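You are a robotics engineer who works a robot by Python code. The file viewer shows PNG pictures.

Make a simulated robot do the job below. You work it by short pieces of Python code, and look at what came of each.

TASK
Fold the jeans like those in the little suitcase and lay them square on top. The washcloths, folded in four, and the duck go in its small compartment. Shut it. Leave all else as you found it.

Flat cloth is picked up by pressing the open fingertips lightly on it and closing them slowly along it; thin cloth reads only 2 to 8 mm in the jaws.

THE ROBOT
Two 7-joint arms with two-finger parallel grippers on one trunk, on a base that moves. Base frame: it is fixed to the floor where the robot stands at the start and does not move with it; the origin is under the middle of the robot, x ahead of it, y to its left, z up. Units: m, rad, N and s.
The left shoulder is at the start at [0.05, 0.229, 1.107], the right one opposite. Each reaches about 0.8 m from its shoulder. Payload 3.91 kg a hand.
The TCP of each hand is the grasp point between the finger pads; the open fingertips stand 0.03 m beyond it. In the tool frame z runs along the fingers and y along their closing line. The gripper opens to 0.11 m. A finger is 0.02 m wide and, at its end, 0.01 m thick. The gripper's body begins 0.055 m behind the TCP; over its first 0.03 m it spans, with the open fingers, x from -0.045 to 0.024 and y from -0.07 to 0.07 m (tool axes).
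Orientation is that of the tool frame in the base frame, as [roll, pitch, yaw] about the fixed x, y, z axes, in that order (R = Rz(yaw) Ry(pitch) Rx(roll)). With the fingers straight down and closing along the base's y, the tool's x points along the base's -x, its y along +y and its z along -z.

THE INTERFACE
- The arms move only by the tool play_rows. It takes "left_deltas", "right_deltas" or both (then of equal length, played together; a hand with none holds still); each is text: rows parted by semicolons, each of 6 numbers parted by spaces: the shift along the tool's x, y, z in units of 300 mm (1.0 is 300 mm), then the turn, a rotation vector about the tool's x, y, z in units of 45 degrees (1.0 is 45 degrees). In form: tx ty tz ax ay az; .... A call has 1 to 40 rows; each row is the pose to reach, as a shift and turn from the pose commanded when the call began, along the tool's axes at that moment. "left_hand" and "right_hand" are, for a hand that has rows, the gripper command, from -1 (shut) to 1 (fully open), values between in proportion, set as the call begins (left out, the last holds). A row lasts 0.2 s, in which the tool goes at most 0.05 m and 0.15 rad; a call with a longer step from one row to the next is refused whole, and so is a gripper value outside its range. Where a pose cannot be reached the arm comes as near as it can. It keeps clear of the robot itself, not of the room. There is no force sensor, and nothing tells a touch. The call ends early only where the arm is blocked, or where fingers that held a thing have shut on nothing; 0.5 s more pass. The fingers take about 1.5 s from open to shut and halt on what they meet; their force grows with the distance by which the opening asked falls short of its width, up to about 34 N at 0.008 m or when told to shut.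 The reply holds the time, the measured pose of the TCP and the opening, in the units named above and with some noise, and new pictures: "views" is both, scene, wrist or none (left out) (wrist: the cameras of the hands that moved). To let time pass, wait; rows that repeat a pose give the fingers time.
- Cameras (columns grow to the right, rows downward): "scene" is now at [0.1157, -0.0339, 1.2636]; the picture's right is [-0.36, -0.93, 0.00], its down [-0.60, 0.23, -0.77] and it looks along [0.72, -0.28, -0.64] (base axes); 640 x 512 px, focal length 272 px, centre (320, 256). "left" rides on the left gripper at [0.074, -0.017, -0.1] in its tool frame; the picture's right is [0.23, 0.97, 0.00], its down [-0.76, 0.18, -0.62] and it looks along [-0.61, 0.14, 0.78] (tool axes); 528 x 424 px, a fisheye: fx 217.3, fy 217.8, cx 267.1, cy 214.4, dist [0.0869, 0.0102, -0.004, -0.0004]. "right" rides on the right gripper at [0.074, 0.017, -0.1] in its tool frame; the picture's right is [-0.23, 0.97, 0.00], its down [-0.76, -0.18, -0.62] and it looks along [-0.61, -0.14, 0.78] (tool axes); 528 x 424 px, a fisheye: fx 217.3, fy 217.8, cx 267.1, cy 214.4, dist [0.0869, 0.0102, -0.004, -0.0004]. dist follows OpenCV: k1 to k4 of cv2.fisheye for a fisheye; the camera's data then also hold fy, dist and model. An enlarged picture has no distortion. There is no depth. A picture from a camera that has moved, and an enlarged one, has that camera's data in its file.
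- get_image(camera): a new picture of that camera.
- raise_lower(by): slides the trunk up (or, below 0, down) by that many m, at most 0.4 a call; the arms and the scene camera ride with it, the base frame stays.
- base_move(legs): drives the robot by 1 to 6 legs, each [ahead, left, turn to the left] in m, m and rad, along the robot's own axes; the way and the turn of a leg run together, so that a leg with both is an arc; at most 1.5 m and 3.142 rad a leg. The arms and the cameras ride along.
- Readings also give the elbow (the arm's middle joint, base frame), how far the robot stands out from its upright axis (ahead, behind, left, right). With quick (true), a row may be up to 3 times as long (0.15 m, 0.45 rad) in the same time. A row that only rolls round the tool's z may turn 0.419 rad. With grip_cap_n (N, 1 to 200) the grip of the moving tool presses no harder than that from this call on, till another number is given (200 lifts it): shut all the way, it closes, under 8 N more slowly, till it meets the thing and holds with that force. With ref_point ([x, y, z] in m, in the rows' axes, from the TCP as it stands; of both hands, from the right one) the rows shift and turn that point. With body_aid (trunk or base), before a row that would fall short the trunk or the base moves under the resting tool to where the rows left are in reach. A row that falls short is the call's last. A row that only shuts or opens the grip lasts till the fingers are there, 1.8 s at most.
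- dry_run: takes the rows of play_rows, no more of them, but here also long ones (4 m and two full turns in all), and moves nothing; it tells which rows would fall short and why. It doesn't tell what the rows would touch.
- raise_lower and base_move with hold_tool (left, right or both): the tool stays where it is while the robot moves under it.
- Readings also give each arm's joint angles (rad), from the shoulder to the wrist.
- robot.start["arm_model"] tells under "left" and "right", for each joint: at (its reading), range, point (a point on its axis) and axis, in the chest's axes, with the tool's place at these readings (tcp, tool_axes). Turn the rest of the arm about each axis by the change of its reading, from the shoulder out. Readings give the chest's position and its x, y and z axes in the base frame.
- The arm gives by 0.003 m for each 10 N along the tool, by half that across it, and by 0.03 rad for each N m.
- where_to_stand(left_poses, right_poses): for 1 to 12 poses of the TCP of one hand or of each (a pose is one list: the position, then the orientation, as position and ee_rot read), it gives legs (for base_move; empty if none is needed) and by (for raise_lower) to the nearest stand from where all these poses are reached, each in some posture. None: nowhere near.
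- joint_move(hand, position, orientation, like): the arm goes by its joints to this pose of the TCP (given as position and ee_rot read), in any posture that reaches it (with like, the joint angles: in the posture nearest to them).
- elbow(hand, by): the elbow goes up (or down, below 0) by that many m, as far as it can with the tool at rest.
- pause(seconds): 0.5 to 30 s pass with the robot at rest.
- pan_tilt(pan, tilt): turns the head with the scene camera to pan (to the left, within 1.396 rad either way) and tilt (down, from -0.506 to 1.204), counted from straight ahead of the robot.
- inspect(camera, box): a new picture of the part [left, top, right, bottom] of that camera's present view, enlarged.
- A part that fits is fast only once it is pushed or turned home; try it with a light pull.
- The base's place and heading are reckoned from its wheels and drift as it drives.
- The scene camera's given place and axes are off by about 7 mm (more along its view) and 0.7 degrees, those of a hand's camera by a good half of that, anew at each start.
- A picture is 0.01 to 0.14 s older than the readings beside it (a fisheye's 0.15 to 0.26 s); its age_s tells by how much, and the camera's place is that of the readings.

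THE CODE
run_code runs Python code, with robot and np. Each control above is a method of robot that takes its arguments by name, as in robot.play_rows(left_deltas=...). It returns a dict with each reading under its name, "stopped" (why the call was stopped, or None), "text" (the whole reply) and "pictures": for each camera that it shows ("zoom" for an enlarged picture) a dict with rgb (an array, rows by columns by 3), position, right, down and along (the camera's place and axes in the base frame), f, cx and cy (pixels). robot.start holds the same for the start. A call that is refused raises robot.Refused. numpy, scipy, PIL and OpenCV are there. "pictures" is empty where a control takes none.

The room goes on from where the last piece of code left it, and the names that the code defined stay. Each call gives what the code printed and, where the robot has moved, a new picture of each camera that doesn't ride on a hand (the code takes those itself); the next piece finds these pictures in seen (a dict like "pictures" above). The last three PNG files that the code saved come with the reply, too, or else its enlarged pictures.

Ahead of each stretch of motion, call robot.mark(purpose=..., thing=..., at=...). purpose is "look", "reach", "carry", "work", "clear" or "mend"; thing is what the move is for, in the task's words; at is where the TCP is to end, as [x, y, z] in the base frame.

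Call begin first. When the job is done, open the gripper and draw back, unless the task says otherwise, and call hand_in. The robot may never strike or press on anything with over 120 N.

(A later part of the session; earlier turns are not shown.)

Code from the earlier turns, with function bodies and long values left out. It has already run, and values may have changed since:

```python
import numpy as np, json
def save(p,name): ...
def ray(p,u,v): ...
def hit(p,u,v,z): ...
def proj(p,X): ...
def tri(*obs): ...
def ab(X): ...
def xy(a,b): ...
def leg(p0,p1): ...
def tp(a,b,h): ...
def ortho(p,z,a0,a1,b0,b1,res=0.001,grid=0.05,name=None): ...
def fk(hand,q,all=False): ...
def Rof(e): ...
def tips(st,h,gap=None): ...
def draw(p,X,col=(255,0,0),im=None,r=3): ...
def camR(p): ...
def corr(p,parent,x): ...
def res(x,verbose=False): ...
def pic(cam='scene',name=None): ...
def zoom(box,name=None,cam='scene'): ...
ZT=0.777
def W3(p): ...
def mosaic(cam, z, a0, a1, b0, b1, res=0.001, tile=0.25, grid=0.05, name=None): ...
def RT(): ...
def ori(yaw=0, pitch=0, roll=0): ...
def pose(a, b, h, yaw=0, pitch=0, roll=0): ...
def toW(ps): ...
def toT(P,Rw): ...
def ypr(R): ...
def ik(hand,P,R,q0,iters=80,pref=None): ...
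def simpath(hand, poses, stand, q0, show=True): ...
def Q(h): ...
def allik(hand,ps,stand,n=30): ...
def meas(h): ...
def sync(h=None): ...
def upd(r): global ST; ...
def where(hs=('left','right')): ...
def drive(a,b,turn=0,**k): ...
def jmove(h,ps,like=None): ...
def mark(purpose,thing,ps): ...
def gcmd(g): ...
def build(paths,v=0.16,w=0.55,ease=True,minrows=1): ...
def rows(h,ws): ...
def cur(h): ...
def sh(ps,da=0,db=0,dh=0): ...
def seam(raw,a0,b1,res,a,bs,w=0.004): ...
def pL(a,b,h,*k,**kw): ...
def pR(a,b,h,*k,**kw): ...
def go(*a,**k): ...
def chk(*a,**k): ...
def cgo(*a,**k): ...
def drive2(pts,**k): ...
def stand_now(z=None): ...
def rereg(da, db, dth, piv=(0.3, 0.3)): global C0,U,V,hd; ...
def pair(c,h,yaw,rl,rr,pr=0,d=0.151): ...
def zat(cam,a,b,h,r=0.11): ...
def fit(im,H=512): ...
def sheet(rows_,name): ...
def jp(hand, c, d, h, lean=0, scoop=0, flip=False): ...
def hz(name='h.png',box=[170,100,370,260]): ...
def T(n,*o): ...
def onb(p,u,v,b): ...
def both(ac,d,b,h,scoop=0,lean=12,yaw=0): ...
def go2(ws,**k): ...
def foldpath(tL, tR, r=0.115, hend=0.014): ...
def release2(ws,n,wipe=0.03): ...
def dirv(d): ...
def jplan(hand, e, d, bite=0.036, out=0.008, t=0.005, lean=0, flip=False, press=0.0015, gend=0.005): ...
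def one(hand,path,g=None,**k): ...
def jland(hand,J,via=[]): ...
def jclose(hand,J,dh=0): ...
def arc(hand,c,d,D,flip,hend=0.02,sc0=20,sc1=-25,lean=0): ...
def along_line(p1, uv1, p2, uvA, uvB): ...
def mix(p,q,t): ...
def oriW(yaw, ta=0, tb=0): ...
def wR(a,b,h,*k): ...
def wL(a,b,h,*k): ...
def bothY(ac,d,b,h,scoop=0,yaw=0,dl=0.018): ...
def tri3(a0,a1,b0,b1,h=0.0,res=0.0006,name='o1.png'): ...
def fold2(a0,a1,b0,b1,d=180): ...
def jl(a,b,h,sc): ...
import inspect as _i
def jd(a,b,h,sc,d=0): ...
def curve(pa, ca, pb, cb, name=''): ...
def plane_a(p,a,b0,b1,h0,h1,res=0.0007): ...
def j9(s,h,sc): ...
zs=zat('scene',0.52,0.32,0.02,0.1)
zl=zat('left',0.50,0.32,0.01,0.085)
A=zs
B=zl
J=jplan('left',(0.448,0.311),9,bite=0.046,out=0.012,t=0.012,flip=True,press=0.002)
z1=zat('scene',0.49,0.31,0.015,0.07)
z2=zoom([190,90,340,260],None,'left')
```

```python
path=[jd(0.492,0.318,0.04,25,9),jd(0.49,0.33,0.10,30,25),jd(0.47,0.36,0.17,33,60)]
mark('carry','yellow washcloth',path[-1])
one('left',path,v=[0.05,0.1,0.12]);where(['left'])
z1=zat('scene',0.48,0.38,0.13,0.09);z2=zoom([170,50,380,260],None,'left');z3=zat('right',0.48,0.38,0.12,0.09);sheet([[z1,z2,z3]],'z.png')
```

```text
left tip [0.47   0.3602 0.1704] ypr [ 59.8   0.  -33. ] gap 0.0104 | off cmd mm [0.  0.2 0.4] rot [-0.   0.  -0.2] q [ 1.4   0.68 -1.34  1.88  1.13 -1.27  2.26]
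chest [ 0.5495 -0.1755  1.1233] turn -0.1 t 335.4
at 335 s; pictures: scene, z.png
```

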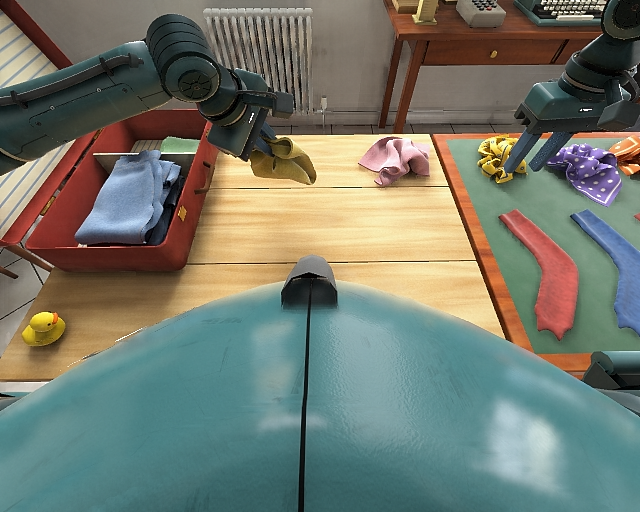

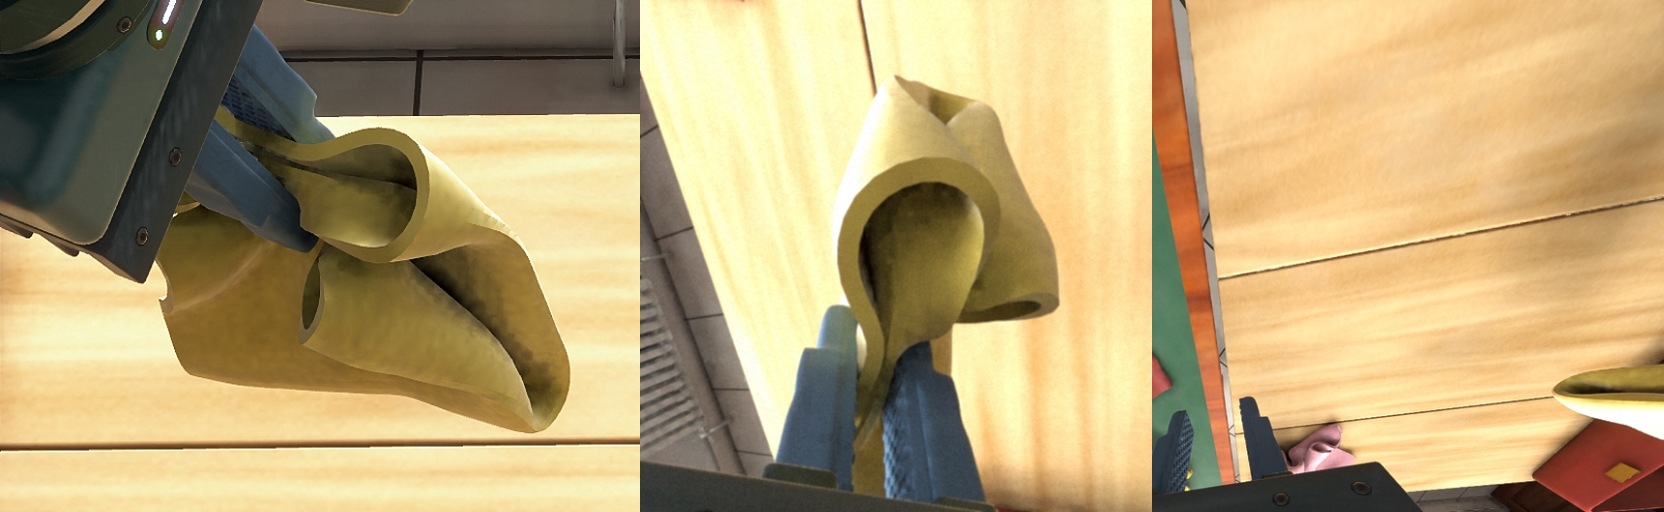

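```python
path=[jd(0.40,0.43,0.215,35,80),jl(0.28,0.52,0.225,38),jl(0.195,0.562,0.20,41),jl(0.185,0.572,0.15,42)]
mark('carry','yellow washcloth',jl(0.185,0.54,0.055,32))
one('left',path,v=[0.13,0.13,0.12,0.08]);where(['left'])
z1=zat('scene',0.19,0.58,0.09,0.09);z2=zoom([150,30,400,260],None,'left');sheet([[z1,z2]],'z.png')
```

```text
left tip [0.1851 0.5723 0.1498] ypr [ 90.    0.1 -42. ] gap 0.0104 | off cmd mm [ 0.1  0.3 -0.2] rot [0.  0.1 0. ] q [ 1.38  0.67 -1.26  0.9   1.16 -0.91  1.83]
chest [ 0.5494 -0.1756  1.1232] turn -0.1 t 339.5
at 340 s; pictures: scene, z.png
```

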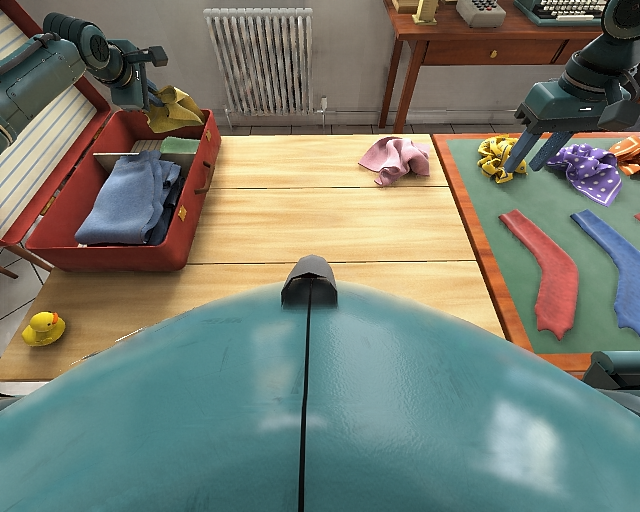

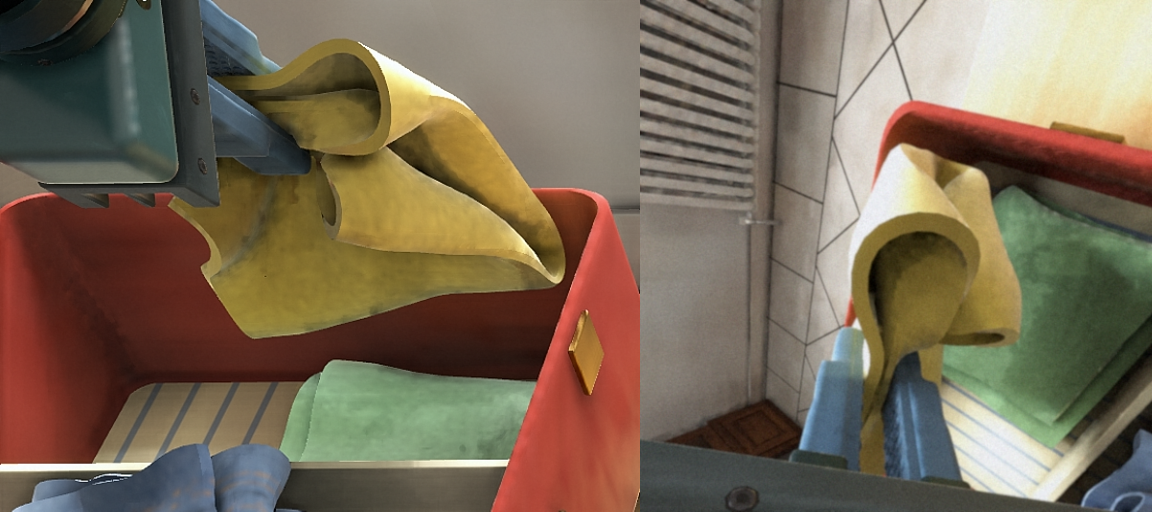

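```python
print(z1['rgb'].shape,z2['rgb'].shape)
k=z2['rgb'].shape[0]/512
T('fold corner',(z1,560,280),(z2,(905-640)*k,146*k));T('loop low',(z1,335,238),(z2,(1017-640)*k,338*k))
for uv in ((255,337),(400,310)):
    print(uv,[np.round(ab(hit(z1,*uv,ZT+h))[:2],3) for h in (0.05,0.07,0.09)])
```

```text
(512, 640, 3) (528, 528, 3)
fold corner [0.25   0.6423 0.0558] [0.011, 0.011]
loop low [0.2145 0.5251 0.135 ] [0.0001, 0.0001]
(255, 337) [array([0.121, 0.596]), array([0.14 , 0.566]), array([0.16 , 0.535])]
(400, 310) [array([0.178, 0.615]), array([0.195, 0.584]), array([0.212, 0.552])]
at 340 s; pictures: none, as the robot has not moved
```

```python
one('left',[jl(0.174,0.568,0.125,41),jl(0.174,0.568,0.10,40)],v=0.06);where(['left'])
z1=zat('scene',0.19,0.58,0.06,0.09);z2=zoom([150,30,400,260],None,'left');sheet([[z1,z2]],'z.png')
```

```text
left tip [0.1742 0.5679 0.0996] ypr [ 90.    0.1 -40.4] gap 0.0104 | off cmd mm [ 0.2 -0.1 -0.4] rot [0.4 0.1 0. ] q [ 1.3   0.65 -1.24  0.83  1.17 -0.84  1.78]
chest [ 0.5495 -0.1754  1.1231] turn -0.1 t 341.7
at 342 s; pictures: scene, z.png
```

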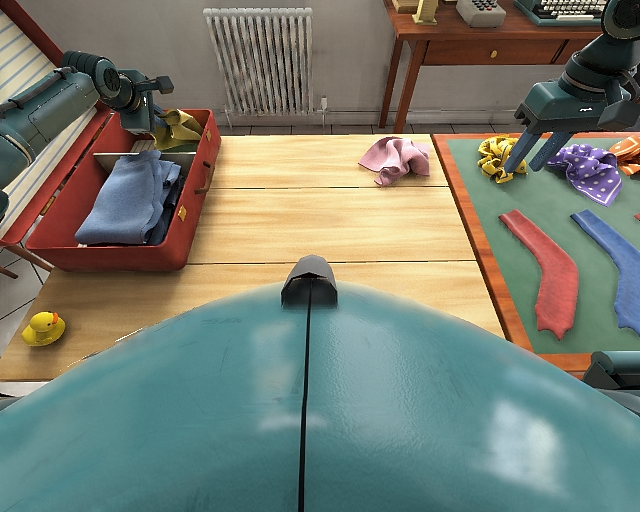

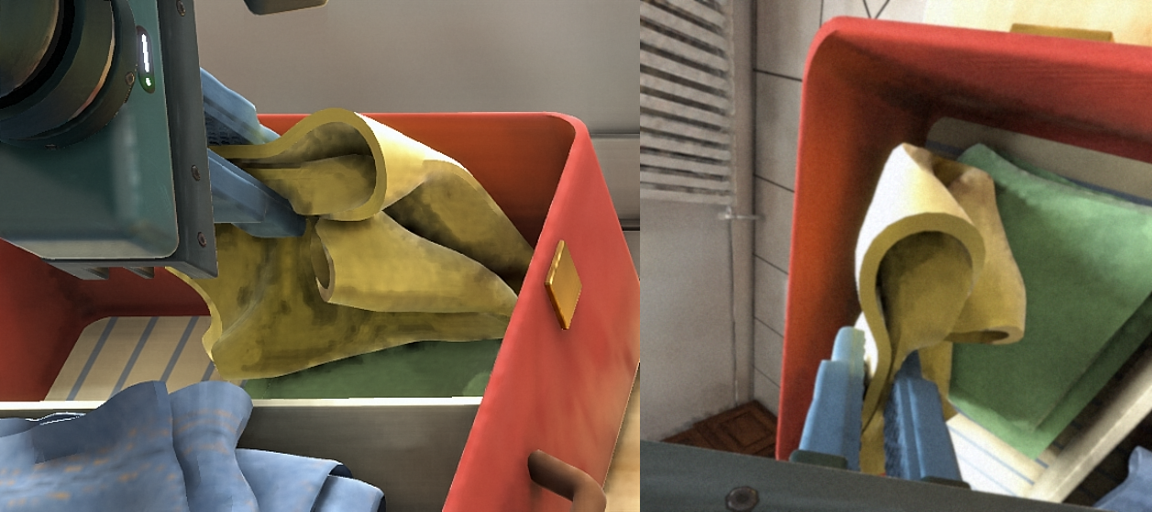

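```python
one('left',[jl(0.176,0.553,0.078,36),jl(0.178,0.538,0.055,31)],v=0.05);where(['left'])
z1=zat('scene',0.19,0.58,0.05,0.09);z2=zoom([150,30,400,260],None,'left');sheet([[z1,z2]],'z.png')
```

```text
left tip [0.178  0.5385 0.0548] ypr [ 89.9   0.1 -31.1] gap 0.0102 | off cmd mm [ 0.   0.5 -0.2] rot [ 0.1  0.1 -0.1] q [ 1.26  0.64 -1.25  0.81  1.21 -0.96  1.75]
chest [ 0.5495 -0.1755  1.1231] turn -0.1 t 343.3
at 343 s; pictures: scene, z.png
```

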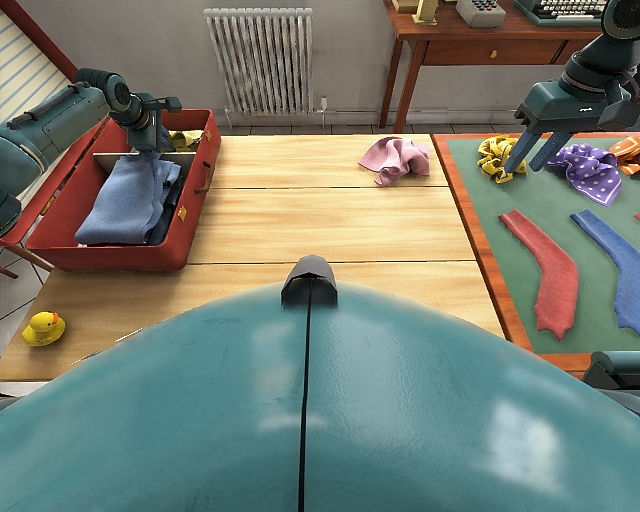

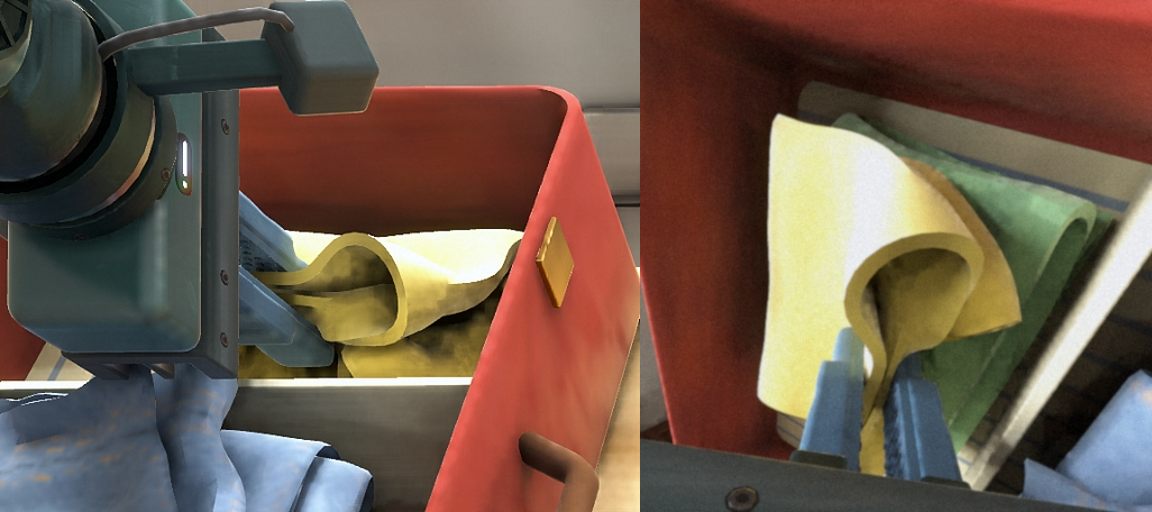

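```python
mark('clear','yellow washcloth',jl(0.20,0.49,0.16,25))
one('left',[jl(0.179,0.546,0.061,31)],0.042,v=0.025)
one('left',[jl(0.179,0.530,0.082,29),jl(0.182,0.51,0.12,27),jl(0.20,0.49,0.16,25)],v=[0.05,0.08,0.12]);where(['left'])
z1=zat('scene',0.19,0.57,0.05,0.09);z2=zat('left',0.18,0.56,0.04,0.09);sheet([[z1,z2]],'z.png');pl=pic('left','l.png')
```

```text
left tip [0.1996 0.49   0.16  ] ypr [ 90.    0.  -25.3] gap 0.0422 | off cmd mm [-0.4  0.  -0. ] rot [0.3 0.  0. ] q [ 1.43  0.78 -1.26  1.14  1.24 -1.3   1.92]
chest [ 0.5493 -0.1755  1.1224] turn -0.1 t 346.2
at 346 s; pictures: scene, z.png, l.png
```

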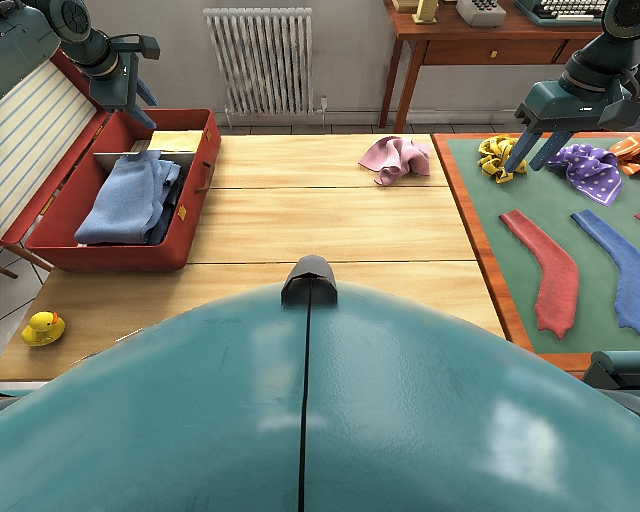

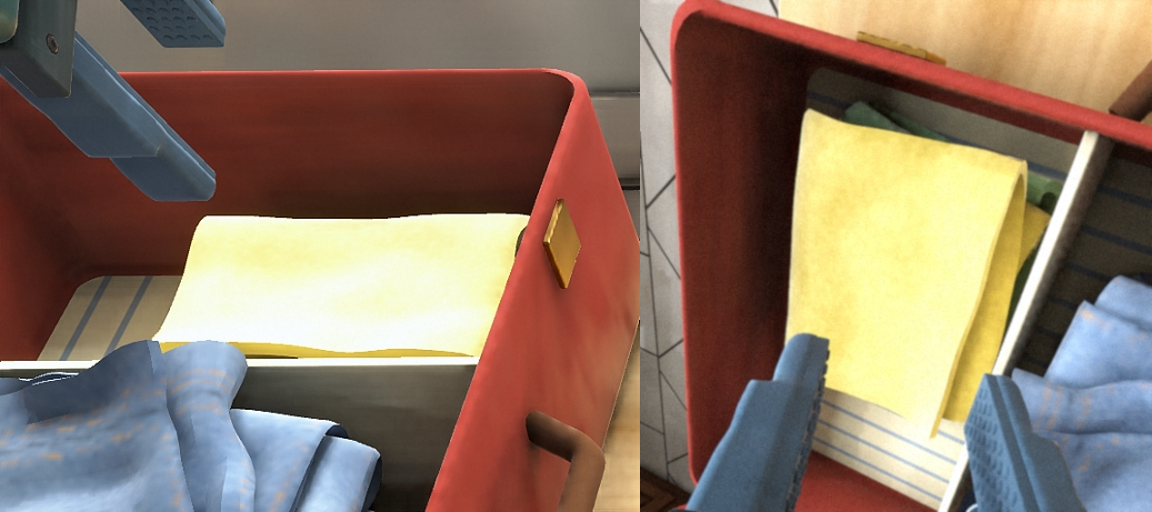

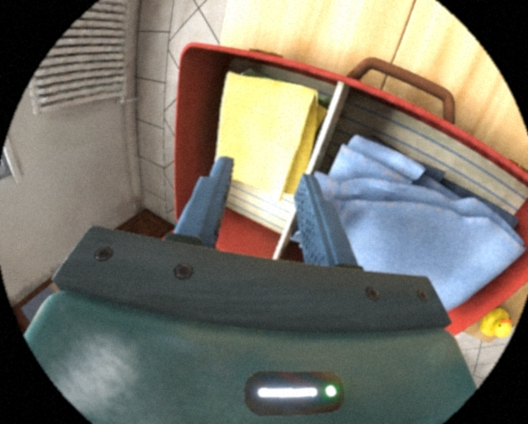

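```python
k=z2['rgb'].shape[0]/512
T('far-left',(z1,203,216),(z2,(790-640)*k,385*k));T('near-left',(z1,158,340),(z2,(932-640)*k,436*k))
za=zoom([255,75,345,215],'z.png','left')
zp=zat('scene',0.77,0.53,0.01,0.12);save(zp,'z2.png');zq=zat('right',0.76,0.52,0.01,0.12);save(zq,'z3.png')
```

```text
far-left [0.1206 0.5882 0.061 ] [0.0048, 0.0048]
near-left [0.1386 0.4951 0.0728] [0.0054, 0.0054]
at 346 s; pictures: z.png, z2.png, z3.png
```

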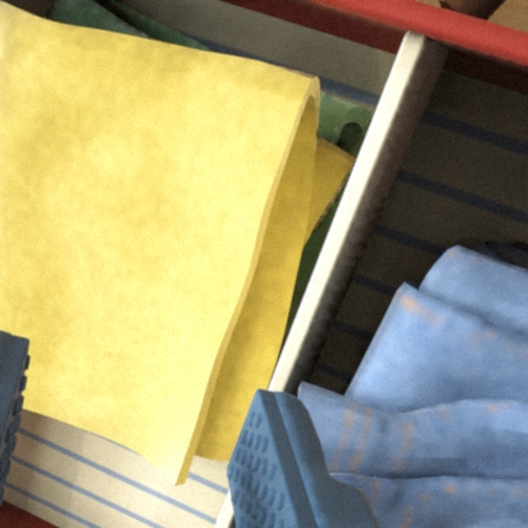

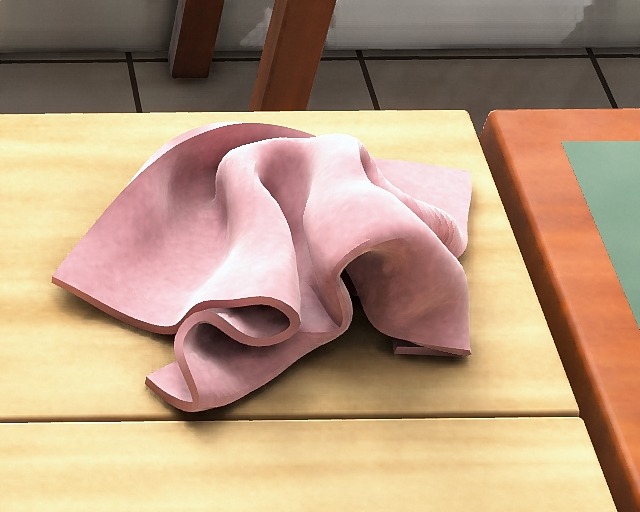

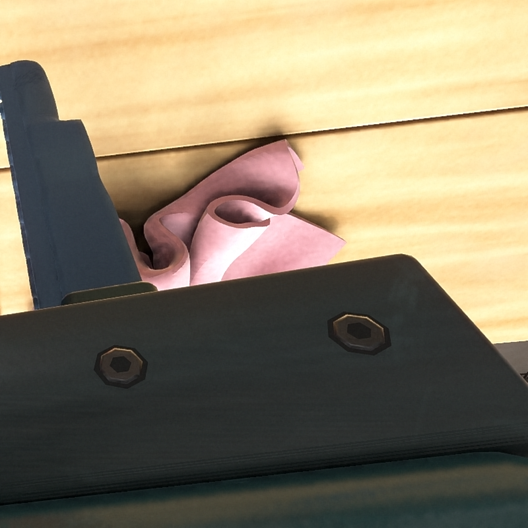

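```python
z1=zat('scene',0.715,0.475,0.01,0.05);z2=zat('right',0.715,0.475,0.01,0.05);save(z1,'z.png');save(z2,'z2.png')
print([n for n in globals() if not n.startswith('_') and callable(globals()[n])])
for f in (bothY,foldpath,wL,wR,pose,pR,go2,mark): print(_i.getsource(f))
```

```text
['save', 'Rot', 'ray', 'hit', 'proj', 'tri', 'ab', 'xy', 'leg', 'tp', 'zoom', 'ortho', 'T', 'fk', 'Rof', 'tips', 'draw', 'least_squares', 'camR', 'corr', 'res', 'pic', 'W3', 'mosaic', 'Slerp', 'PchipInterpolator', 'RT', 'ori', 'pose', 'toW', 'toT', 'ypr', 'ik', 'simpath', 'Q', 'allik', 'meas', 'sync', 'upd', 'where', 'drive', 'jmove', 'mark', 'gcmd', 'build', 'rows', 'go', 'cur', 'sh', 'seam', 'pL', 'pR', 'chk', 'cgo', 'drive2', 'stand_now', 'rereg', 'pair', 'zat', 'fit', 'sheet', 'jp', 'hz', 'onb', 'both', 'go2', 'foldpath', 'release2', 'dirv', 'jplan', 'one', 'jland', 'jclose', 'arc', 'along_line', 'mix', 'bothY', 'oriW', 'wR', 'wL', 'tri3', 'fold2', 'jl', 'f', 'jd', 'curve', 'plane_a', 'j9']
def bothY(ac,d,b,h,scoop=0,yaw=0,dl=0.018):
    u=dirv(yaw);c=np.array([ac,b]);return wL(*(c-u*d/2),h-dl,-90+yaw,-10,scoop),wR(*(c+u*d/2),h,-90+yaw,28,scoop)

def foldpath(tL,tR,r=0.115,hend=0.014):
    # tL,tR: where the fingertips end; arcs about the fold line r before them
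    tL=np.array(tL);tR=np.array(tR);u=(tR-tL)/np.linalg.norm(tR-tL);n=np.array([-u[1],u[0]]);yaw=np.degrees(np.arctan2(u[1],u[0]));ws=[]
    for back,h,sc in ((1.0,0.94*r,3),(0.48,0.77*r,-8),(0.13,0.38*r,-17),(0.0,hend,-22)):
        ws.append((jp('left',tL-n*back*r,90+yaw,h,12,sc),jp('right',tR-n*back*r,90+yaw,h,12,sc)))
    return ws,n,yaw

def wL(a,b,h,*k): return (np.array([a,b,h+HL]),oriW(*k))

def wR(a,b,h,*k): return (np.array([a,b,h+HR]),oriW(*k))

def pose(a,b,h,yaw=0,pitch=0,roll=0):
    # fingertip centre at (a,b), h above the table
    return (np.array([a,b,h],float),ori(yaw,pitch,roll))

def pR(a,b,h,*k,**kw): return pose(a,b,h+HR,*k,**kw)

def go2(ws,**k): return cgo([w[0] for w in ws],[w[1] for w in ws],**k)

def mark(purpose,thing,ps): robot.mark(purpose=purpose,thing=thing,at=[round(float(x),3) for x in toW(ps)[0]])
at 346 s; pictures: z.png, z2.png
```

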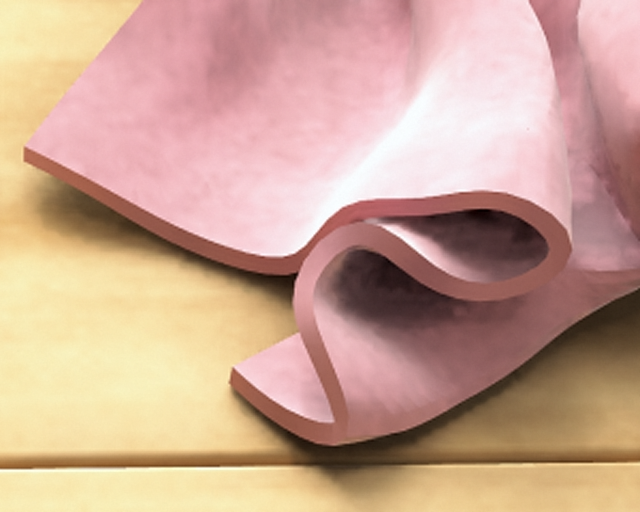

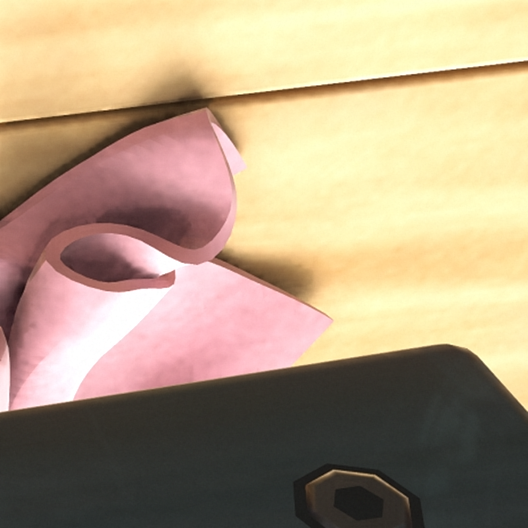

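```python
P1=T('P1',(z1,25,150),(z2,333,320));E1=T('edge',(z1,270,260),(z2,205,257));P2=T('P2',(z1,232,372),(z2,245,167));F2=T('fold',(z1,338,440),(z2,207,108))
print([ (j['at'],j['range']) for j in robot.start['arm_model']['left']['joints']] if 'joints' in robot.start['arm_model']['left'] else robot.start['arm_model']['left'].keys())
print(ab(hit(zp,130,180,ZT+0.01)),ab(hit(zp,100,220,ZT+0.005)))
```

```text
P1 [0.6644 0.5219 0.0018] [0.0038, 0.0038]
edge [0.7114 0.4865 0.0036] [0.0029, 0.0029]
P2 [ 0.702   0.4604 -0.0037] [0.0036, 0.0036]
fold [0.7194 0.435  0.0009] [0.0041, 0.0041]
dict_keys(['at', 'range', 'point', 'axis', 'slides', 'tcp', 'tool_axes'])
[0.7067 0.589  0.787 ] [0.6905 0.5656 0.782 ]
at 346 s; pictures: none, as the robot has not moved
```

```python
print(np.round(robot.start['arm_model']['left']['range'],2),np.round(robot.start['arm_model']['right']['range'],2))
print(stand_now())
for sc in (30,40,50,58):
    simpath('left',[jd(0.45,0.42,0.15,30,70),jp('left',(0.69,0.525),55,0.01,0,sc,True)],stand_now(),Q('left'))
for sc in (40,50,58):
    simpath('left',[jd(0.45,0.42,0.15,30,70),jp('left',(0.69,0.525),55,0.01,0,sc,True)],(0.575,-0.175,1.05,0),Q('left'))
for fl in (False,True):
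  for sc in (20,35):
    simpath('right',[jp('right',(0.78,0.42),70,0.15,0,sc,fl),jp('right',(0.69,0.525),55,0.01,0,sc,fl)],stand_now(),Q('right'))
```

```text
[[-1.15  2.97]
 [-0.4   2.57]
 [-2.57  2.57]
 [ 0.03  2.51]
 [-2.86  2.86]
 [-2.01  2.01]
 [-3.    3.  ]] [[-1.15  2.97]
 [-0.4   2.57]
 [-2.57  2.57]
 [ 0.03  2.51]
 [-2.86  2.86]
 [-2.01  2.01]
 [-3.    3.  ]]
(np.float64(0.5493205918101555), np.float64(-0.17551553215319696), np.float64(1.1224), np.float64(-0.14704659552960525))
l [0.45 0.42 0.15] [ 70.   0. -30.] err 0.0000 [ 1.38  0.57 -1.33  1.61  1.09 -1.31  2.26] elb [0.17 0.14 0.3 ]
l [0.69  0.525 0.005] [ 55.   0. -30.] err 0.0866 [ 1.25 -0.29 -1.38  0.37  1.11 -0.83  1.69] elb [0.43 0.15 0.26]
l [0.45 0.42 0.15] [ 70.   0. -30.] err 0.0000 [ 1.38  0.57 -1.33  1.61  1.09 -1.31  2.26] elb [0.17 0.14 0.3 ]
l [0.69  0.525 0.005] [ 55.   0. -40.] err 0.0572 [ 1.26 -0.33 -1.66  0.29  1.42 -0.58  1.64] elb [0.44 0.15 0.26]
l [0.45 0.42 0.15] [ 70.   0. -30.] err 0.0000 [ 1.38  0.57 -1.33  1.61  1.09 -1.31  2.26] elb [0.17 0.14 0.3 ]
l [0.69  0.525 0.005] [ 55.   0. -50.] err 0.0062 [ 1.19 -0.36 -1.5   0.18  1.35 -0.39  1.51] elb [0.45 0.14 0.24]
l [0.45 0.42 0.15] [ 70.   0. -30.] err 0.0000 [ 1.38  0.57 -1.33  1.61  1.09 -1.31  2.26] elb [0.17 0.14 0.3 ]
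l [0.69  0.525 0.005] [ 55.   0. -58.] err 0.0001 [ 1.13 -0.24 -1.48  0.42  0.91 -0.26  1.91] elb [0.41 0.14 0.22]
l [0.45 0.42 0.15] [ 70.   0. -30.] err 0.0000 [ 1.5   0.61 -1.26  1.61  1.22 -1.42  2.18] elb [0.18 0.14 0.26]
l [0.69  0.525 0.005] [ 55.   0. -40.] err 0.0001 [ 1.33 -0.24 -1.32  0.45  1.14 -0.79  1.66] elb [0.44 0.16 0.21]
l [0.45 0.42 0.15] [ 70.   0. -30.] err 0.0000 [ 1.5   0.61 -1.26  1.61  1.22 -1.42  2.18] elb [0.18 0.14 0.26]
l [0.69  0.525 0.005] [ 55.   0. -50.] err 0.0001 [ 1.25 -0.08 -1.38  0.75  0.94 -0.64  1.91] elb [0.39 0.17 0.18]
l [0.45 0.42 0.15] [ 70.   0. -30.] err 0.0000 [ 1.5   0.61 -1.26  1.61  1.22 -1.42  2.18] elb [0.18 0.14 0.26]
l [0.69  0.525 0.005] [ 55.   0. -58.] err 0.0001 [ 1.19 -0.01 -1.39  0.86  0.72 -0.5   2.1 ] elb [0.37 0.16 0.16]
r [0.78  0.42  0.139] [ 70.   0. -20.] err 0.0000 [ 1.68  0.67 -1.73  1.49  1.33 -1.35 -0.37] elb [0.96 0.13 0.37]
r [ 0.69   0.525 -0.001] [ 55.   0. -20.] err 0.0103 [ 1.33 -0.21 -1.53  0.07  1.19 -1.12 -0.63] elb [0.7  0.16 0.28]
r [0.78  0.42  0.139] [ 70.   0. -35.] err 0.0000 [ 1.68  0.72 -1.8   1.71  1.02 -1.29 -0.11] elb [0.97 0.12 0.37]
r [ 0.69   0.525 -0.001] [ 55.   0. -35.] err 0.0002 [ 1.34  0.01 -1.8   0.6   0.99 -1.11 -0.1 ] elb [0.76 0.18 0.27]
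r [0.78  0.42  0.139] [-110.    0.   20.] err 0.0000 [ 1.66  0.67 -1.71  1.49  1.32 -1.36  2.77] elb [0.96 0.13 0.37]
r [ 0.69   0.525 -0.001] [-125.    0.   20.] err 0.0103 [ 1.33 -0.21 -1.5   0.07  1.16 -1.12  2.51] elb [0.7  0.17 0.28]
r [0.78  0.42  0.139] [-110.    0.   35.] err 0.0000 [ 1.45  0.74 -1.49  1.71  0.89 -1.44  2.93] elb [0.97 0.11 0.32]
r [ 0.69   0.525 -0.001] [-125.    0.   35.] err 0.0001 [ 1.16 -0.   -1.18  0.6   0.43 -1.23  2.88] elb [0.76 0.16 0.23]
at 346 s; pictures: none, as the robot has not moved
```

```python
s0=stand_now()
for z in (1.07,1.03,0.99):
  for sc,ln in ((40,0),(45,0)):
    simpath('left',[jp('left',(0.45,0.42),70,0.15,0,30),jp('left',(0.697,0.529),55,0.01,ln,sc)],(s0[0],s0[1],z,0),Q('left'))
print(robot.start['arm_model']['left']['slides'])
```

```text
l [0.45  0.42  0.145] [-110.    0.   30.] err 0.3381 [ 1.19 -0.36  0.78  1.84 -1.05 -1.96  2.96] elb [0.42 0.15 0.2 ]
l [0.697 0.529 0.005] [-125.    0.   40.] err 0.4457 [ 2.01 -0.36  2.53  1.36 -1.36 -0.39  2.96] elb [0.42 0.15 0.4 ]
l [0.45  0.42  0.145] [-110.    0.   30.] err 0.3381 [ 1.19 -0.36  0.78  1.84 -1.05 -1.96  2.96] elb [0.42 0.15 0.2 ]
l [0.697 0.529 0.005] [-125.   -0.   45.] err 0.5783 [ 0.99 -0.36  0.74  1.52 -0.85 -1.61  2.96] elb [0.42 0.13 0.14]
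l [0.45  0.42  0.145] [-110.    0.   30.] err 0.3357 [ 1.29 -0.36  0.79  1.81 -1.11 -1.97  2.96] elb [0.42 0.16 0.18]
l [0.697 0.529 0.005] [-125.    0.   40.] err 0.5675 [ 1.07 -0.36  0.74  1.53 -0.92 -1.71  2.96] elb [0.42 0.14 0.12]
l [0.45  0.42  0.145] [-110.    0.   30.] err 0.3357 [ 1.29 -0.36  0.79  1.81 -1.11 -1.97  2.96] elb [0.42 0.16 0.18]
l [0.697 0.529 0.005] [-125.   -0.   45.] err 0.5728 [ 1.07 -0.36  0.79  1.55 -0.86 -1.65  2.96] elb [0.42 0.14 0.12]
l [0.45  0.42  0.145] [-110.    0.   30.] err 0.3349 [ 1.39 -0.36  0.82  1.78 -1.18 -1.97  2.96] elb [0.42 0.17 0.17]
l [0.697 0.529 0.005] [-125.    0.   40.] err 0.5583 [ 1.16 -0.36  0.8   1.52 -0.94 -1.74  2.96] elb [0.42 0.15 0.11]
l [0.45  0.42  0.145] [-110.    0.   30.] err 0.3349 [ 1.39 -0.36  0.82  1.78 -1.18 -1.97  2.96] elb [0.42 0.17 0.17]
l [0.697 0.529 0.005] [-125.   -0.   45.] err 0.5662 [ 1.13 -0.36  0.78  1.57 -0.88 -1.71  2.96] elb [0.42 0.15 0.1 ]
[False, False, False, False, False, False, False]
at 346 s; pictures: none, as the robot has not moved
```

```python
def bothP(ac,d,b,h,scoop=0,yaw=0,dl=0.0,tl=-12,tr=12):
    u=dirv(yaw);c=np.array([ac,b]);return wL(*(c-u*d/2),h,90+yaw,tl,scoop),wR(*(c+u*d/2),h-dl,90+yaw,tr,scoop)
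seq=[bothP(0.55,0.21,b,h,sc) for b,h,sc in ((0.40,0.30,10),(0.40,0.255,10),(0.345,0.215,10),(0.28,0.195,10),(0.235,0.155,10),(0.207,0.108,8),(0.28,0.11,3),(0.34,0.09,-8),(0.38,0.045,-17),(0.395,0.015,-22))]
for z in (1.122,1.06):
  print(z)
  o=simpath('left',[jd(0.45,0.42,0.15,30,70),jp('left',(0.697,0.529),55,0.01,0,45,True),jp('left',(0.62,0.47),70,0.15,0,30,True),wL(0.52,0.40,0.345,90,-12,15)]+[s[0] for s in seq],(s0[0],s0[1],z,0),Q('left'))
  o=simpath('right',[pR(0.70,0.40,0.13,90,72)]+[s[1] for s in seq],(s0[0],s0[1],z,0),Q('right'))
```

```text
1.122
l [0.45 0.42 0.15] [ 70.   0. -30.] err 0.0000 [ 1.39  0.57 -1.33  1.61  1.09 -1.31  2.26] elb [0.17 0.14 0.3 ]
l [0.697 0.529 0.005] [ 55.   0. -45.] err 0.0603 [ 1.23 -0.35 -1.69  0.27  1.44 -0.48  1.64] elb [0.44 0.14 0.25]
l [0.62  0.47  0.145] [ 70.   0. -30.] err 0.0000 [ 1.64 -0.02 -1.75  0.98  1.39 -1.05  2.31] elb [0.35 0.18 0.36]
l [0.52 0.4  0.34] [ 87. -12. -15.] err 0.0000 [ 1.95  0.27 -1.52  1.14  1.77 -1.53  2.46] elb [0.26 0.16 0.46]
l [0.445 0.4   0.295] [ 88. -12. -10.] err 0.0000 [ 1.87  0.45 -1.53  1.24  1.79 -1.54  2.37] elb [0.2  0.15 0.43]
l [0.445 0.4   0.25 ] [ 88. -12. -10.] err 0.0000 [ 1.8   0.49 -1.56  1.31  1.75 -1.46  2.39] elb [0.19 0.15 0.41]
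l [0.445 0.345 0.21 ] [ 88. -12. -10.] err 0.0000 [ 1.76  0.62 -1.59  1.63  1.7  -1.38  2.57] elb [0.16 0.13 0.4 ]
l [0.445 0.28  0.19 ] [ 88. -12. -10.] err 0.0000 [ 1.76  0.73 -1.61  1.93  1.65 -1.34  2.75] elb [0.13 0.11 0.39]
l [0.445 0.235 0.15 ] [ 88. -12. -10.] err 0.0001 [ 1.71  0.79 -1.66  2.12  1.53 -1.28  2.89] elb [0.11 0.1  0.37]
l [0.445 0.207 0.103] [ 88. -12.  -8.] err 0.0000 [ 1.54  0.81 -1.64  2.19  1.4  -1.28  2.96] elb [0.11 0.1  0.34]
l [0.445 0.28  0.105] [ 89. -12.  -3.] err 0.0000 [ 1.79  0.66 -1.92  1.83  1.73 -1.11  2.68] elb [0.14 0.13 0.39]
l [0.445 0.34  0.085] [ 92. -12.   8.] err 0.0000 [ 1.66  0.47 -1.87  1.33  1.97 -1.28  2.35] elb [0.2  0.16 0.36]
l [0.445 0.38  0.04 ] [ 94. -11.  17.] err 0.0000 [ 1.49  0.22 -1.83  0.75  2.06 -1.48  2.07] elb [0.27 0.18 0.32]
l [0.445 0.395 0.01 ] [ 95. -11.  22.] err 0.0120 [ 1.35 -0.1  -1.5   0.07  1.73 -1.69  1.76] elb [0.37 0.17 0.28]
r [0.7   0.4   0.119] [90. 72. -0.] err 0.0001 [ 1.12  0.67 -1.21  0.92  2.54 -1.32 -1.66] elb [0.95 0.11 0.24]
r [0.655 0.4   0.289] [ 92.  12. -10.] err 0.0000 [ 1.9   0.46 -1.61  1.25  1.84 -1.49 -0.78] elb [0.9  0.15 0.44]
r [0.655 0.4   0.244] [ 92.  12. -10.] err 0.0000 [ 1.83  0.49 -1.64  1.32  1.8  -1.41 -0.76] elb [0.91 0.15 0.42]
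r [0.655 0.345 0.204] [ 92.  12. -10.] err 0.0000 [ 1.8   0.63 -1.67  1.64  1.73 -1.33 -0.58] elb [0.94 0.13 0.4 ]
r [0.655 0.28  0.184] [ 92.  12. -10.] err 0.0000 [ 1.81  0.73 -1.69  1.93  1.66 -1.29 -0.39] elb [0.97 0.11 0.4 ]
r [0.655 0.235 0.144] [ 92.  12. -10.] err 0.0000 [ 1.75  0.79 -1.74  2.12  1.54 -1.23 -0.25] elb [0.98 0.1  0.38]
r [0.655 0.207 0.097] [92. 12. -8.] err 0.0000 [ 1.66  0.8  -1.8   2.19  1.42 -1.17 -0.17] elb [0.99 0.1  0.36]
r [0.655 0.28  0.099] [91. 12. -3.] err 0.0000 [ 1.65  0.69 -1.76  1.83  1.63 -1.2  -0.45] elb [0.96 0.13 0.36]
r [0.655 0.34  0.079] [88. 12.  8.] err 0.0000 [ 1.56  0.49 -1.73  1.33  1.85 -1.35 -0.77] elb [0.91 0.16 0.34]
r [0.655 0.38  0.034] [86. 11. 17.] err 0.0000 [ 1.44  0.23 -1.72  0.74  1.94 -1.52 -1.07] elb [0.83 0.18 0.3 ]
r [0.655 0.395 0.004] [85. 11. 22.] err 0.0138 [ 1.34 -0.09 -1.46  0.08  1.69 -1.68 -1.37] elb [0.73 0.17 0.28]
1.06
l [0.45 0.42 0.15] [ 70.   0. -30.] err 0.0000 [ 1.49  0.55 -1.28  1.59  1.18 -1.41  2.23] elb [0.17 0.15 0.27]
l [0.697 0.529 0.005] [ 55.   0. -45.] err 0.0105 [ 1.34 -0.36 -1.54  0.23  1.39 -0.6   1.58] elb [0.45 0.15 0.22]
l [0.62  0.47  0.145] [ 70.   0. -30.] err 0.0000 [ 1.69 -0.02 -1.59  0.96  1.36 -1.2   2.25] elb [0.35 0.18 0.32]
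l [0.52 0.4  0.34] [ 87. -12. -15.] err 0.0000 [ 1.99  0.18 -1.37  0.95  1.71 -1.7   2.39] elb [0.28 0.15 0.41]
l [0.445 0.4   0.295] [ 88. -12. -10.] err 0.0000 [ 1.9   0.38 -1.38  1.09  1.75 -1.72  2.33] elb [0.22 0.15 0.38]
l [0.445 0.4   0.25 ] [ 88. -12. -10.] err 0.0000 [ 1.83  0.43 -1.41  1.2   1.72 -1.63  2.37] elb [0.21 0.15 0.36]
l [0.445 0.345 0.21 ] [ 88. -12. -10.] err 0.0000 [ 1.78  0.59 -1.43  1.56  1.72 -1.56  2.56] elb [0.17 0.14 0.34]
l [0.445 0.28  0.19 ] [ 88. -12. -10.] err 0.0000 [ 1.77  0.71 -1.43  1.87  1.72 -1.52  2.74] elb [0.13 0.12 0.34]
l [0.445 0.235 0.15 ] [ 88. -12. -10.] err 0.0001 [ 1.73  0.78 -1.48  2.09  1.66 -1.44  2.87] elb [0.12 0.11 0.32]
l [0.445 0.207 0.103] [ 88. -12.  -8.] err 0.0000 [ 1.82  0.81 -1.73  2.19  1.63 -1.26  2.94] elb [0.11 0.1  0.34]
l [0.445 0.28  0.105] [ 89. -12.  -3.] err 0.0000 [ 1.75  0.69 -1.68  1.83  1.75 -1.33  2.68] elb [0.14 0.12 0.33]
l [0.445 0.34  0.085] [ 92. -12.   8.] err 0.0000 [ 1.67  0.5  -1.69  1.35  1.92 -1.46  2.41] elb [0.19 0.15 0.31]
l [0.445 0.38  0.04 ] [ 94. -11.  17.] err 0.0001 [ 1.56  0.26 -1.7   0.82  1.98 -1.6   2.15] elb [0.26 0.18 0.28]
l [0.445 0.395 0.01 ] [ 95. -11.  22.] err 0.0002 [ 1.44 -0.02 -1.5   0.23  1.77 -1.78  1.87] elb [0.35 0.18 0.24]
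r [0.7   0.4   0.119] [90. 72. -0.] err 0.0000 [ 1.21  0.72 -1.2   1.03  2.53 -1.31 -1.52] elb [0.97 0.11 0.2 ]
r [0.655 0.4   0.289] [ 92.  12. -10.] err 0.0000 [ 1.99  0.4  -1.57  1.11  1.89 -1.62 -0.83] elb [0.88 0.14 0.4 ]
r [0.655 0.4   0.244] [ 92.  12. -10.] err 0.0000 [ 1.93  0.45 -1.6   1.22  1.85 -1.53 -0.79] elb [0.89 0.14 0.38]
r [0.655 0.345 0.204] [ 92.  12. -10.] err 0.0000 [ 1.9   0.6  -1.61  1.57  1.82 -1.44 -0.6 ] elb [0.94 0.13 0.37]
r [0.655 0.28  0.184] [ 92.  12. -10.] err 0.0000 [ 1.91  0.72 -1.62  1.88  1.79 -1.4  -0.42] elb [0.97 0.11 0.36]
r [0.655 0.235 0.144] [ 92.  12. -10.] err 0.0000 [ 1.87  0.79 -1.65  2.09  1.7  -1.33 -0.28] elb [0.98 0.1  0.35]
r [0.655 0.207 0.097] [92. 12. -8.] err 0.0000 [ 1.79  0.81 -1.71  2.2   1.61 -1.27 -0.2 ] elb [0.99 0.1  0.33]
r [0.655 0.28  0.099] [91. 12. -3.] err 0.0000 [ 1.75  0.7  -1.7   1.83  1.75 -1.31 -0.46] elb [0.96 0.12 0.32]
r [0.655 0.34  0.079] [88. 12.  8.] err 0.0000 [ 1.66  0.5  -1.69  1.35  1.91 -1.45 -0.74] elb [0.91 0.15 0.31]
r [0.655 0.38  0.034] [86. 11. 17.] err 0.0001 [ 1.55  0.27 -1.7   0.82  1.98 -1.6  -1.  ] elb [0.84 0.18 0.27]
r [0.655 0.395 0.004] [85. 11. 22.] err 0.0002 [ 1.43 -0.03 -1.49  0.19  1.75 -1.77 -1.29] elb [0.75 0.18 0.24]
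at 346 s; pictures: none, as the robot has not moved
```

```python
dP=53;nP=dirv(dP);eP=np.array([0.681,0.512])
def rp(s,h,sc=37): return jp('right',eP+s*nP,dP,h,0,sc)
R=[jp('right',(0.78,0.38),35,0.13,0,20),rp(-0.012,0.05)]
L=[jd(0.27,0.45,0.20,15,50),jd(0.33,0.41,0.21,5,-5)]
mark('reach','pink washcloth',rp(0.008,0.0175))
cgo(L,R,gl=0.045,gr=0.04,v=0.16);where()
z1=zat('scene',0.69,0.51,0.01,0.06);z2=zoom([190,90,350,250],None,'right');save(z1,'z.png');save(z2,'z2.png')
```

```text
left tip [0.3303 0.41   0.2099] ypr [-5.  -0.1 -5.2] gap 0.0452 | off cmd mm [ 0.3  0.  -0.1] rot [-0.1 -0.2  0. ] q [ 1.59  0.54 -1.31  1.09  1.54 -1.78  0.47]
right tip [0.6741 0.5021 0.0394] ypr [ 53.1   0.2 -37. ] gap 0.0400 | off cmd mm [ 0.3 -0.4  0.4] rot [0.1 0.1 0.1] q [ 1.47  0.07 -1.9   0.88  1.03 -1.23  0.1 ]
chest [ 0.5495 -0.1756  1.123 ] turn -0.1 t 349.9
at 350 s; pictures: scene, z.png, z2.png
```

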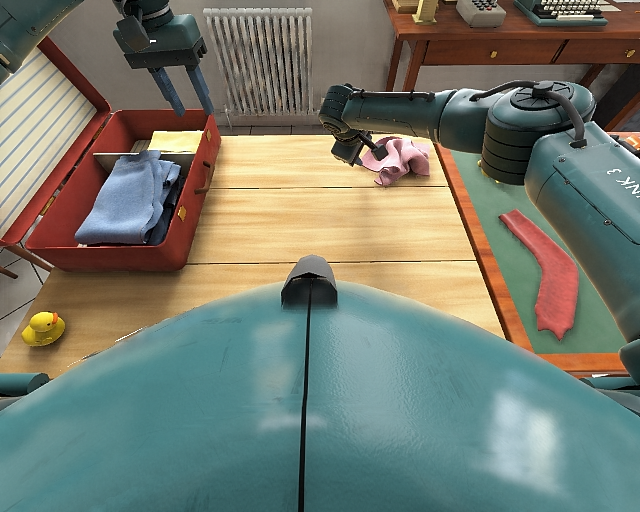

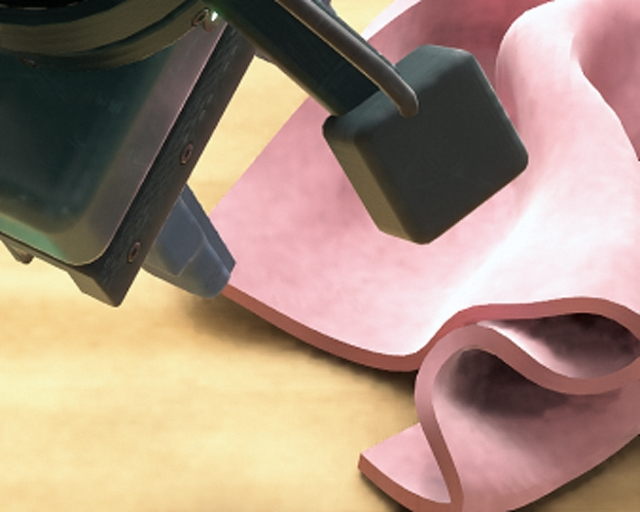

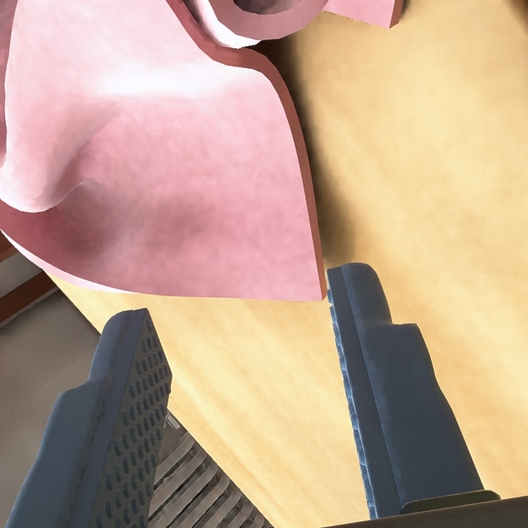

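```python
zc=z2
P1=T('P1',(zp,52,279),(zc,321,298));T('P2',(z1,360,458),(zc,390,27));T('edge bend',(z1,415,358),(zc,250,68))
for uv in ((321,298),(312,200),(292,130),(200,297),(130,292)):
    X=ab(hit(zc,*uv,ZT+P1[2]));print(uv,X[:2],(X[:2]-P1[:2])@nP,(X[:2]-P1[:2])@dirv(dP-90))
```

```text
P1 [0.6645 0.5146 0.0065] [0.0046, 0.0046]
P2 [0.6975 0.4452 0.0145] [0.0013, 0.0013]
edge bend [0.7099 0.4637 0.027 ] [0.0014, 0.0014]
(321, 298) [0.6668 0.5087] -0.003385537690436871 0.00533209391918787
(312, 200) [0.6873 0.4899] -0.0060519046266666685 0.03310617678924531
(292, 130) [0.7019 0.4816] -0.0038793183528119937 0.049658309386598466
(200, 297) [0.6901 0.5509] 0.04436216809038295 -0.0013970996490310233
(130, 292) [0.709  0.5812] 0.07993917471476326 -0.004590890810501328
at 350 s; pictures: none, as the robot has not moved
```

```python
P1=T('P1',(zq,346,241),(zc,321,298));T('P2',(zq,303,167),(zc,390,27))
for uv in ((321,298),(312,200),(292,130),(200,297),(130,292)):
    X=ab(hit(zc,*uv,ZT+P1[2]));print(uv,X[:2],(X[:2]-P1[:2])@nP,(X[:2]-P1[:2])@dirv(dP-90))
print((eP-P1[:2])@nP,(eP-P1[:2])@dirv(dP-90))
```

```text
P1 [ 0.666   0.5176 -0.0013] [0.0006, 0.0006]
P2 [ 0.7028  0.4575 -0.0075] [0.0005, 0.0005]
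(321, 298) [0.666  0.5167] -0.0007102893941319885 0.0005985259396487885
(312, 200) [0.6879 0.4966] -0.003544807928779769 0.030124151842190215
(292, 130) [0.7033 0.4879] -0.0012352098094487675 0.047720127098877296
(200, 297) [0.6908 0.5615] 0.05004857473055709 -0.006555037072695095
(130, 292) [0.7109 0.5938] 0.08786920748513599 -0.00995024128107868
0.004579327547043939 0.015384231431798862
at 350 s; pictures: none, as the robot has not moved
```

```python
eP=np.array([0.680,0.5046])
one('right',[rp(0.002,0.022),rp(0.009,0.0175)],v=0.05);where(['right'])
one('right',[rp(0.021,0.012)],0.022,v=0.04);where(['right'])
z2=zoom([190,90,350,250],'z2.png','right')
```

```text
right tip [0.6855 0.5111 0.0071] ypr [ 53.1   0.1 -36.9] gap 0.0398 | off cmd mm [ 0.  -0.7  0.6] rot [-0.   0.2  0.1] q [ 1.41  0.04 -1.94  0.74  1.04 -1.14  0.06]
chest [ 0.5495 -0.1759  1.1233] turn -0.1 t 351.3
right tip [0.6929 0.5205 0.0017] ypr [ 53.    0.  -36.8] gap 0.0218 | off cmd mm [ 0.2 -0.8  0.7] rot [-0.1  0.1  0. ] q [ 1.38  0.01 -1.93  0.64  1.05 -1.11 -0.  ]
chest [ 0.5496 -0.1758  1.1233] turn -0.1 t 352.1
at 352 s; pictures: scene, z2.png
```

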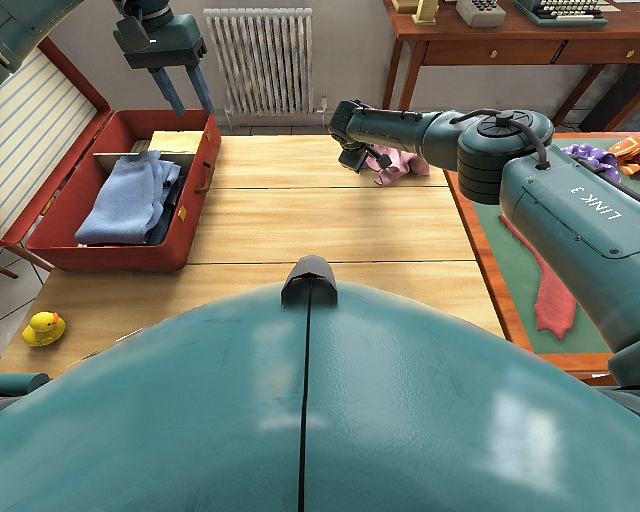

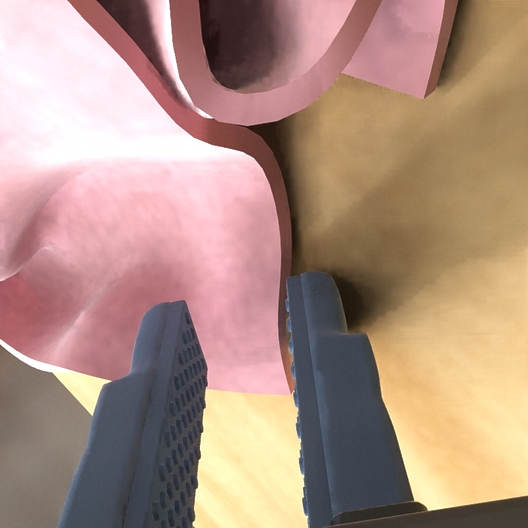

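```python
def intool(p,uv,hand,y):
    P,Rm=cur(hand) if False else meas(hand)
    o,d=ray(p,*uv);o2=ab(o);d2=ab(o+d)-o2;o2[2]-=ZT
    ol=Rm.T@(o2-P);dl=Rm.T@d2;return ol,dl
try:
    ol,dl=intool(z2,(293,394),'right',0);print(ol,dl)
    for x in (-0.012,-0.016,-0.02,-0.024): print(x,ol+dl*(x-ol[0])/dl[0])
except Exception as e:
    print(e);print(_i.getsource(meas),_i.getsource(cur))
T('P2',(zq,303,167),(z2,428,97))
```

```text
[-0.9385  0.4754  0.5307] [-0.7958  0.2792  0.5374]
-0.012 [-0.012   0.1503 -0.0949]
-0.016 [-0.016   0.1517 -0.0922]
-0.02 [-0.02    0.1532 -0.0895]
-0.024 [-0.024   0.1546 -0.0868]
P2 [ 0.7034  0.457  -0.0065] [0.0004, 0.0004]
at 352 s; pictures: none, as the robot has not moved
```

```python
def intool(p,uv,hand):
    P,Rm=cur(hand)
    o,d=ray(p,*uv);o2=ab(o);d2=ab(o+d)-o2;o2[2]-=ZT
    return Rm.T@(o2-P),Rm.T@d2
ol,dl=intool(z2,(293,394),'right');print(ol,dl)
for x in (-0.012,-0.016,-0.02,-0.024): print(x,ol+dl*(x-ol[0])/dl[0])
for uv,x in (((290,278),0.01),((185,302),0.01),((207,370),-0.01)):
    ol,dl=intool(z2,uv,'right');print(uv,ol+dl*(x-ol[0])/dl[0],ol+dl*(0-ol[2])/dl[2])
```

```text
[ 0.076   0.019  -0.1294] [-0.5952 -0.0696  0.8006]
-0.012 [-0.012   0.0087 -0.0111]
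-0.016 [-0.016   0.0082 -0.0057]
-0.02 [-0.02    0.0078 -0.0003]
-0.024 [-0.024   0.0073  0.0051]
(290, 278) [0.01   0.0129 0.003 ] [0.0115 0.013  0.    ]
(185, 302) [ 0.01   -0.0119  0.002 ] [ 0.011  -0.0114  0.    ]
(207, 370) [-0.01   -0.0122  0.0027] [-0.0082 -0.0116  0.    ]
at 352 s; pictures: none, as the robot has not moved
```

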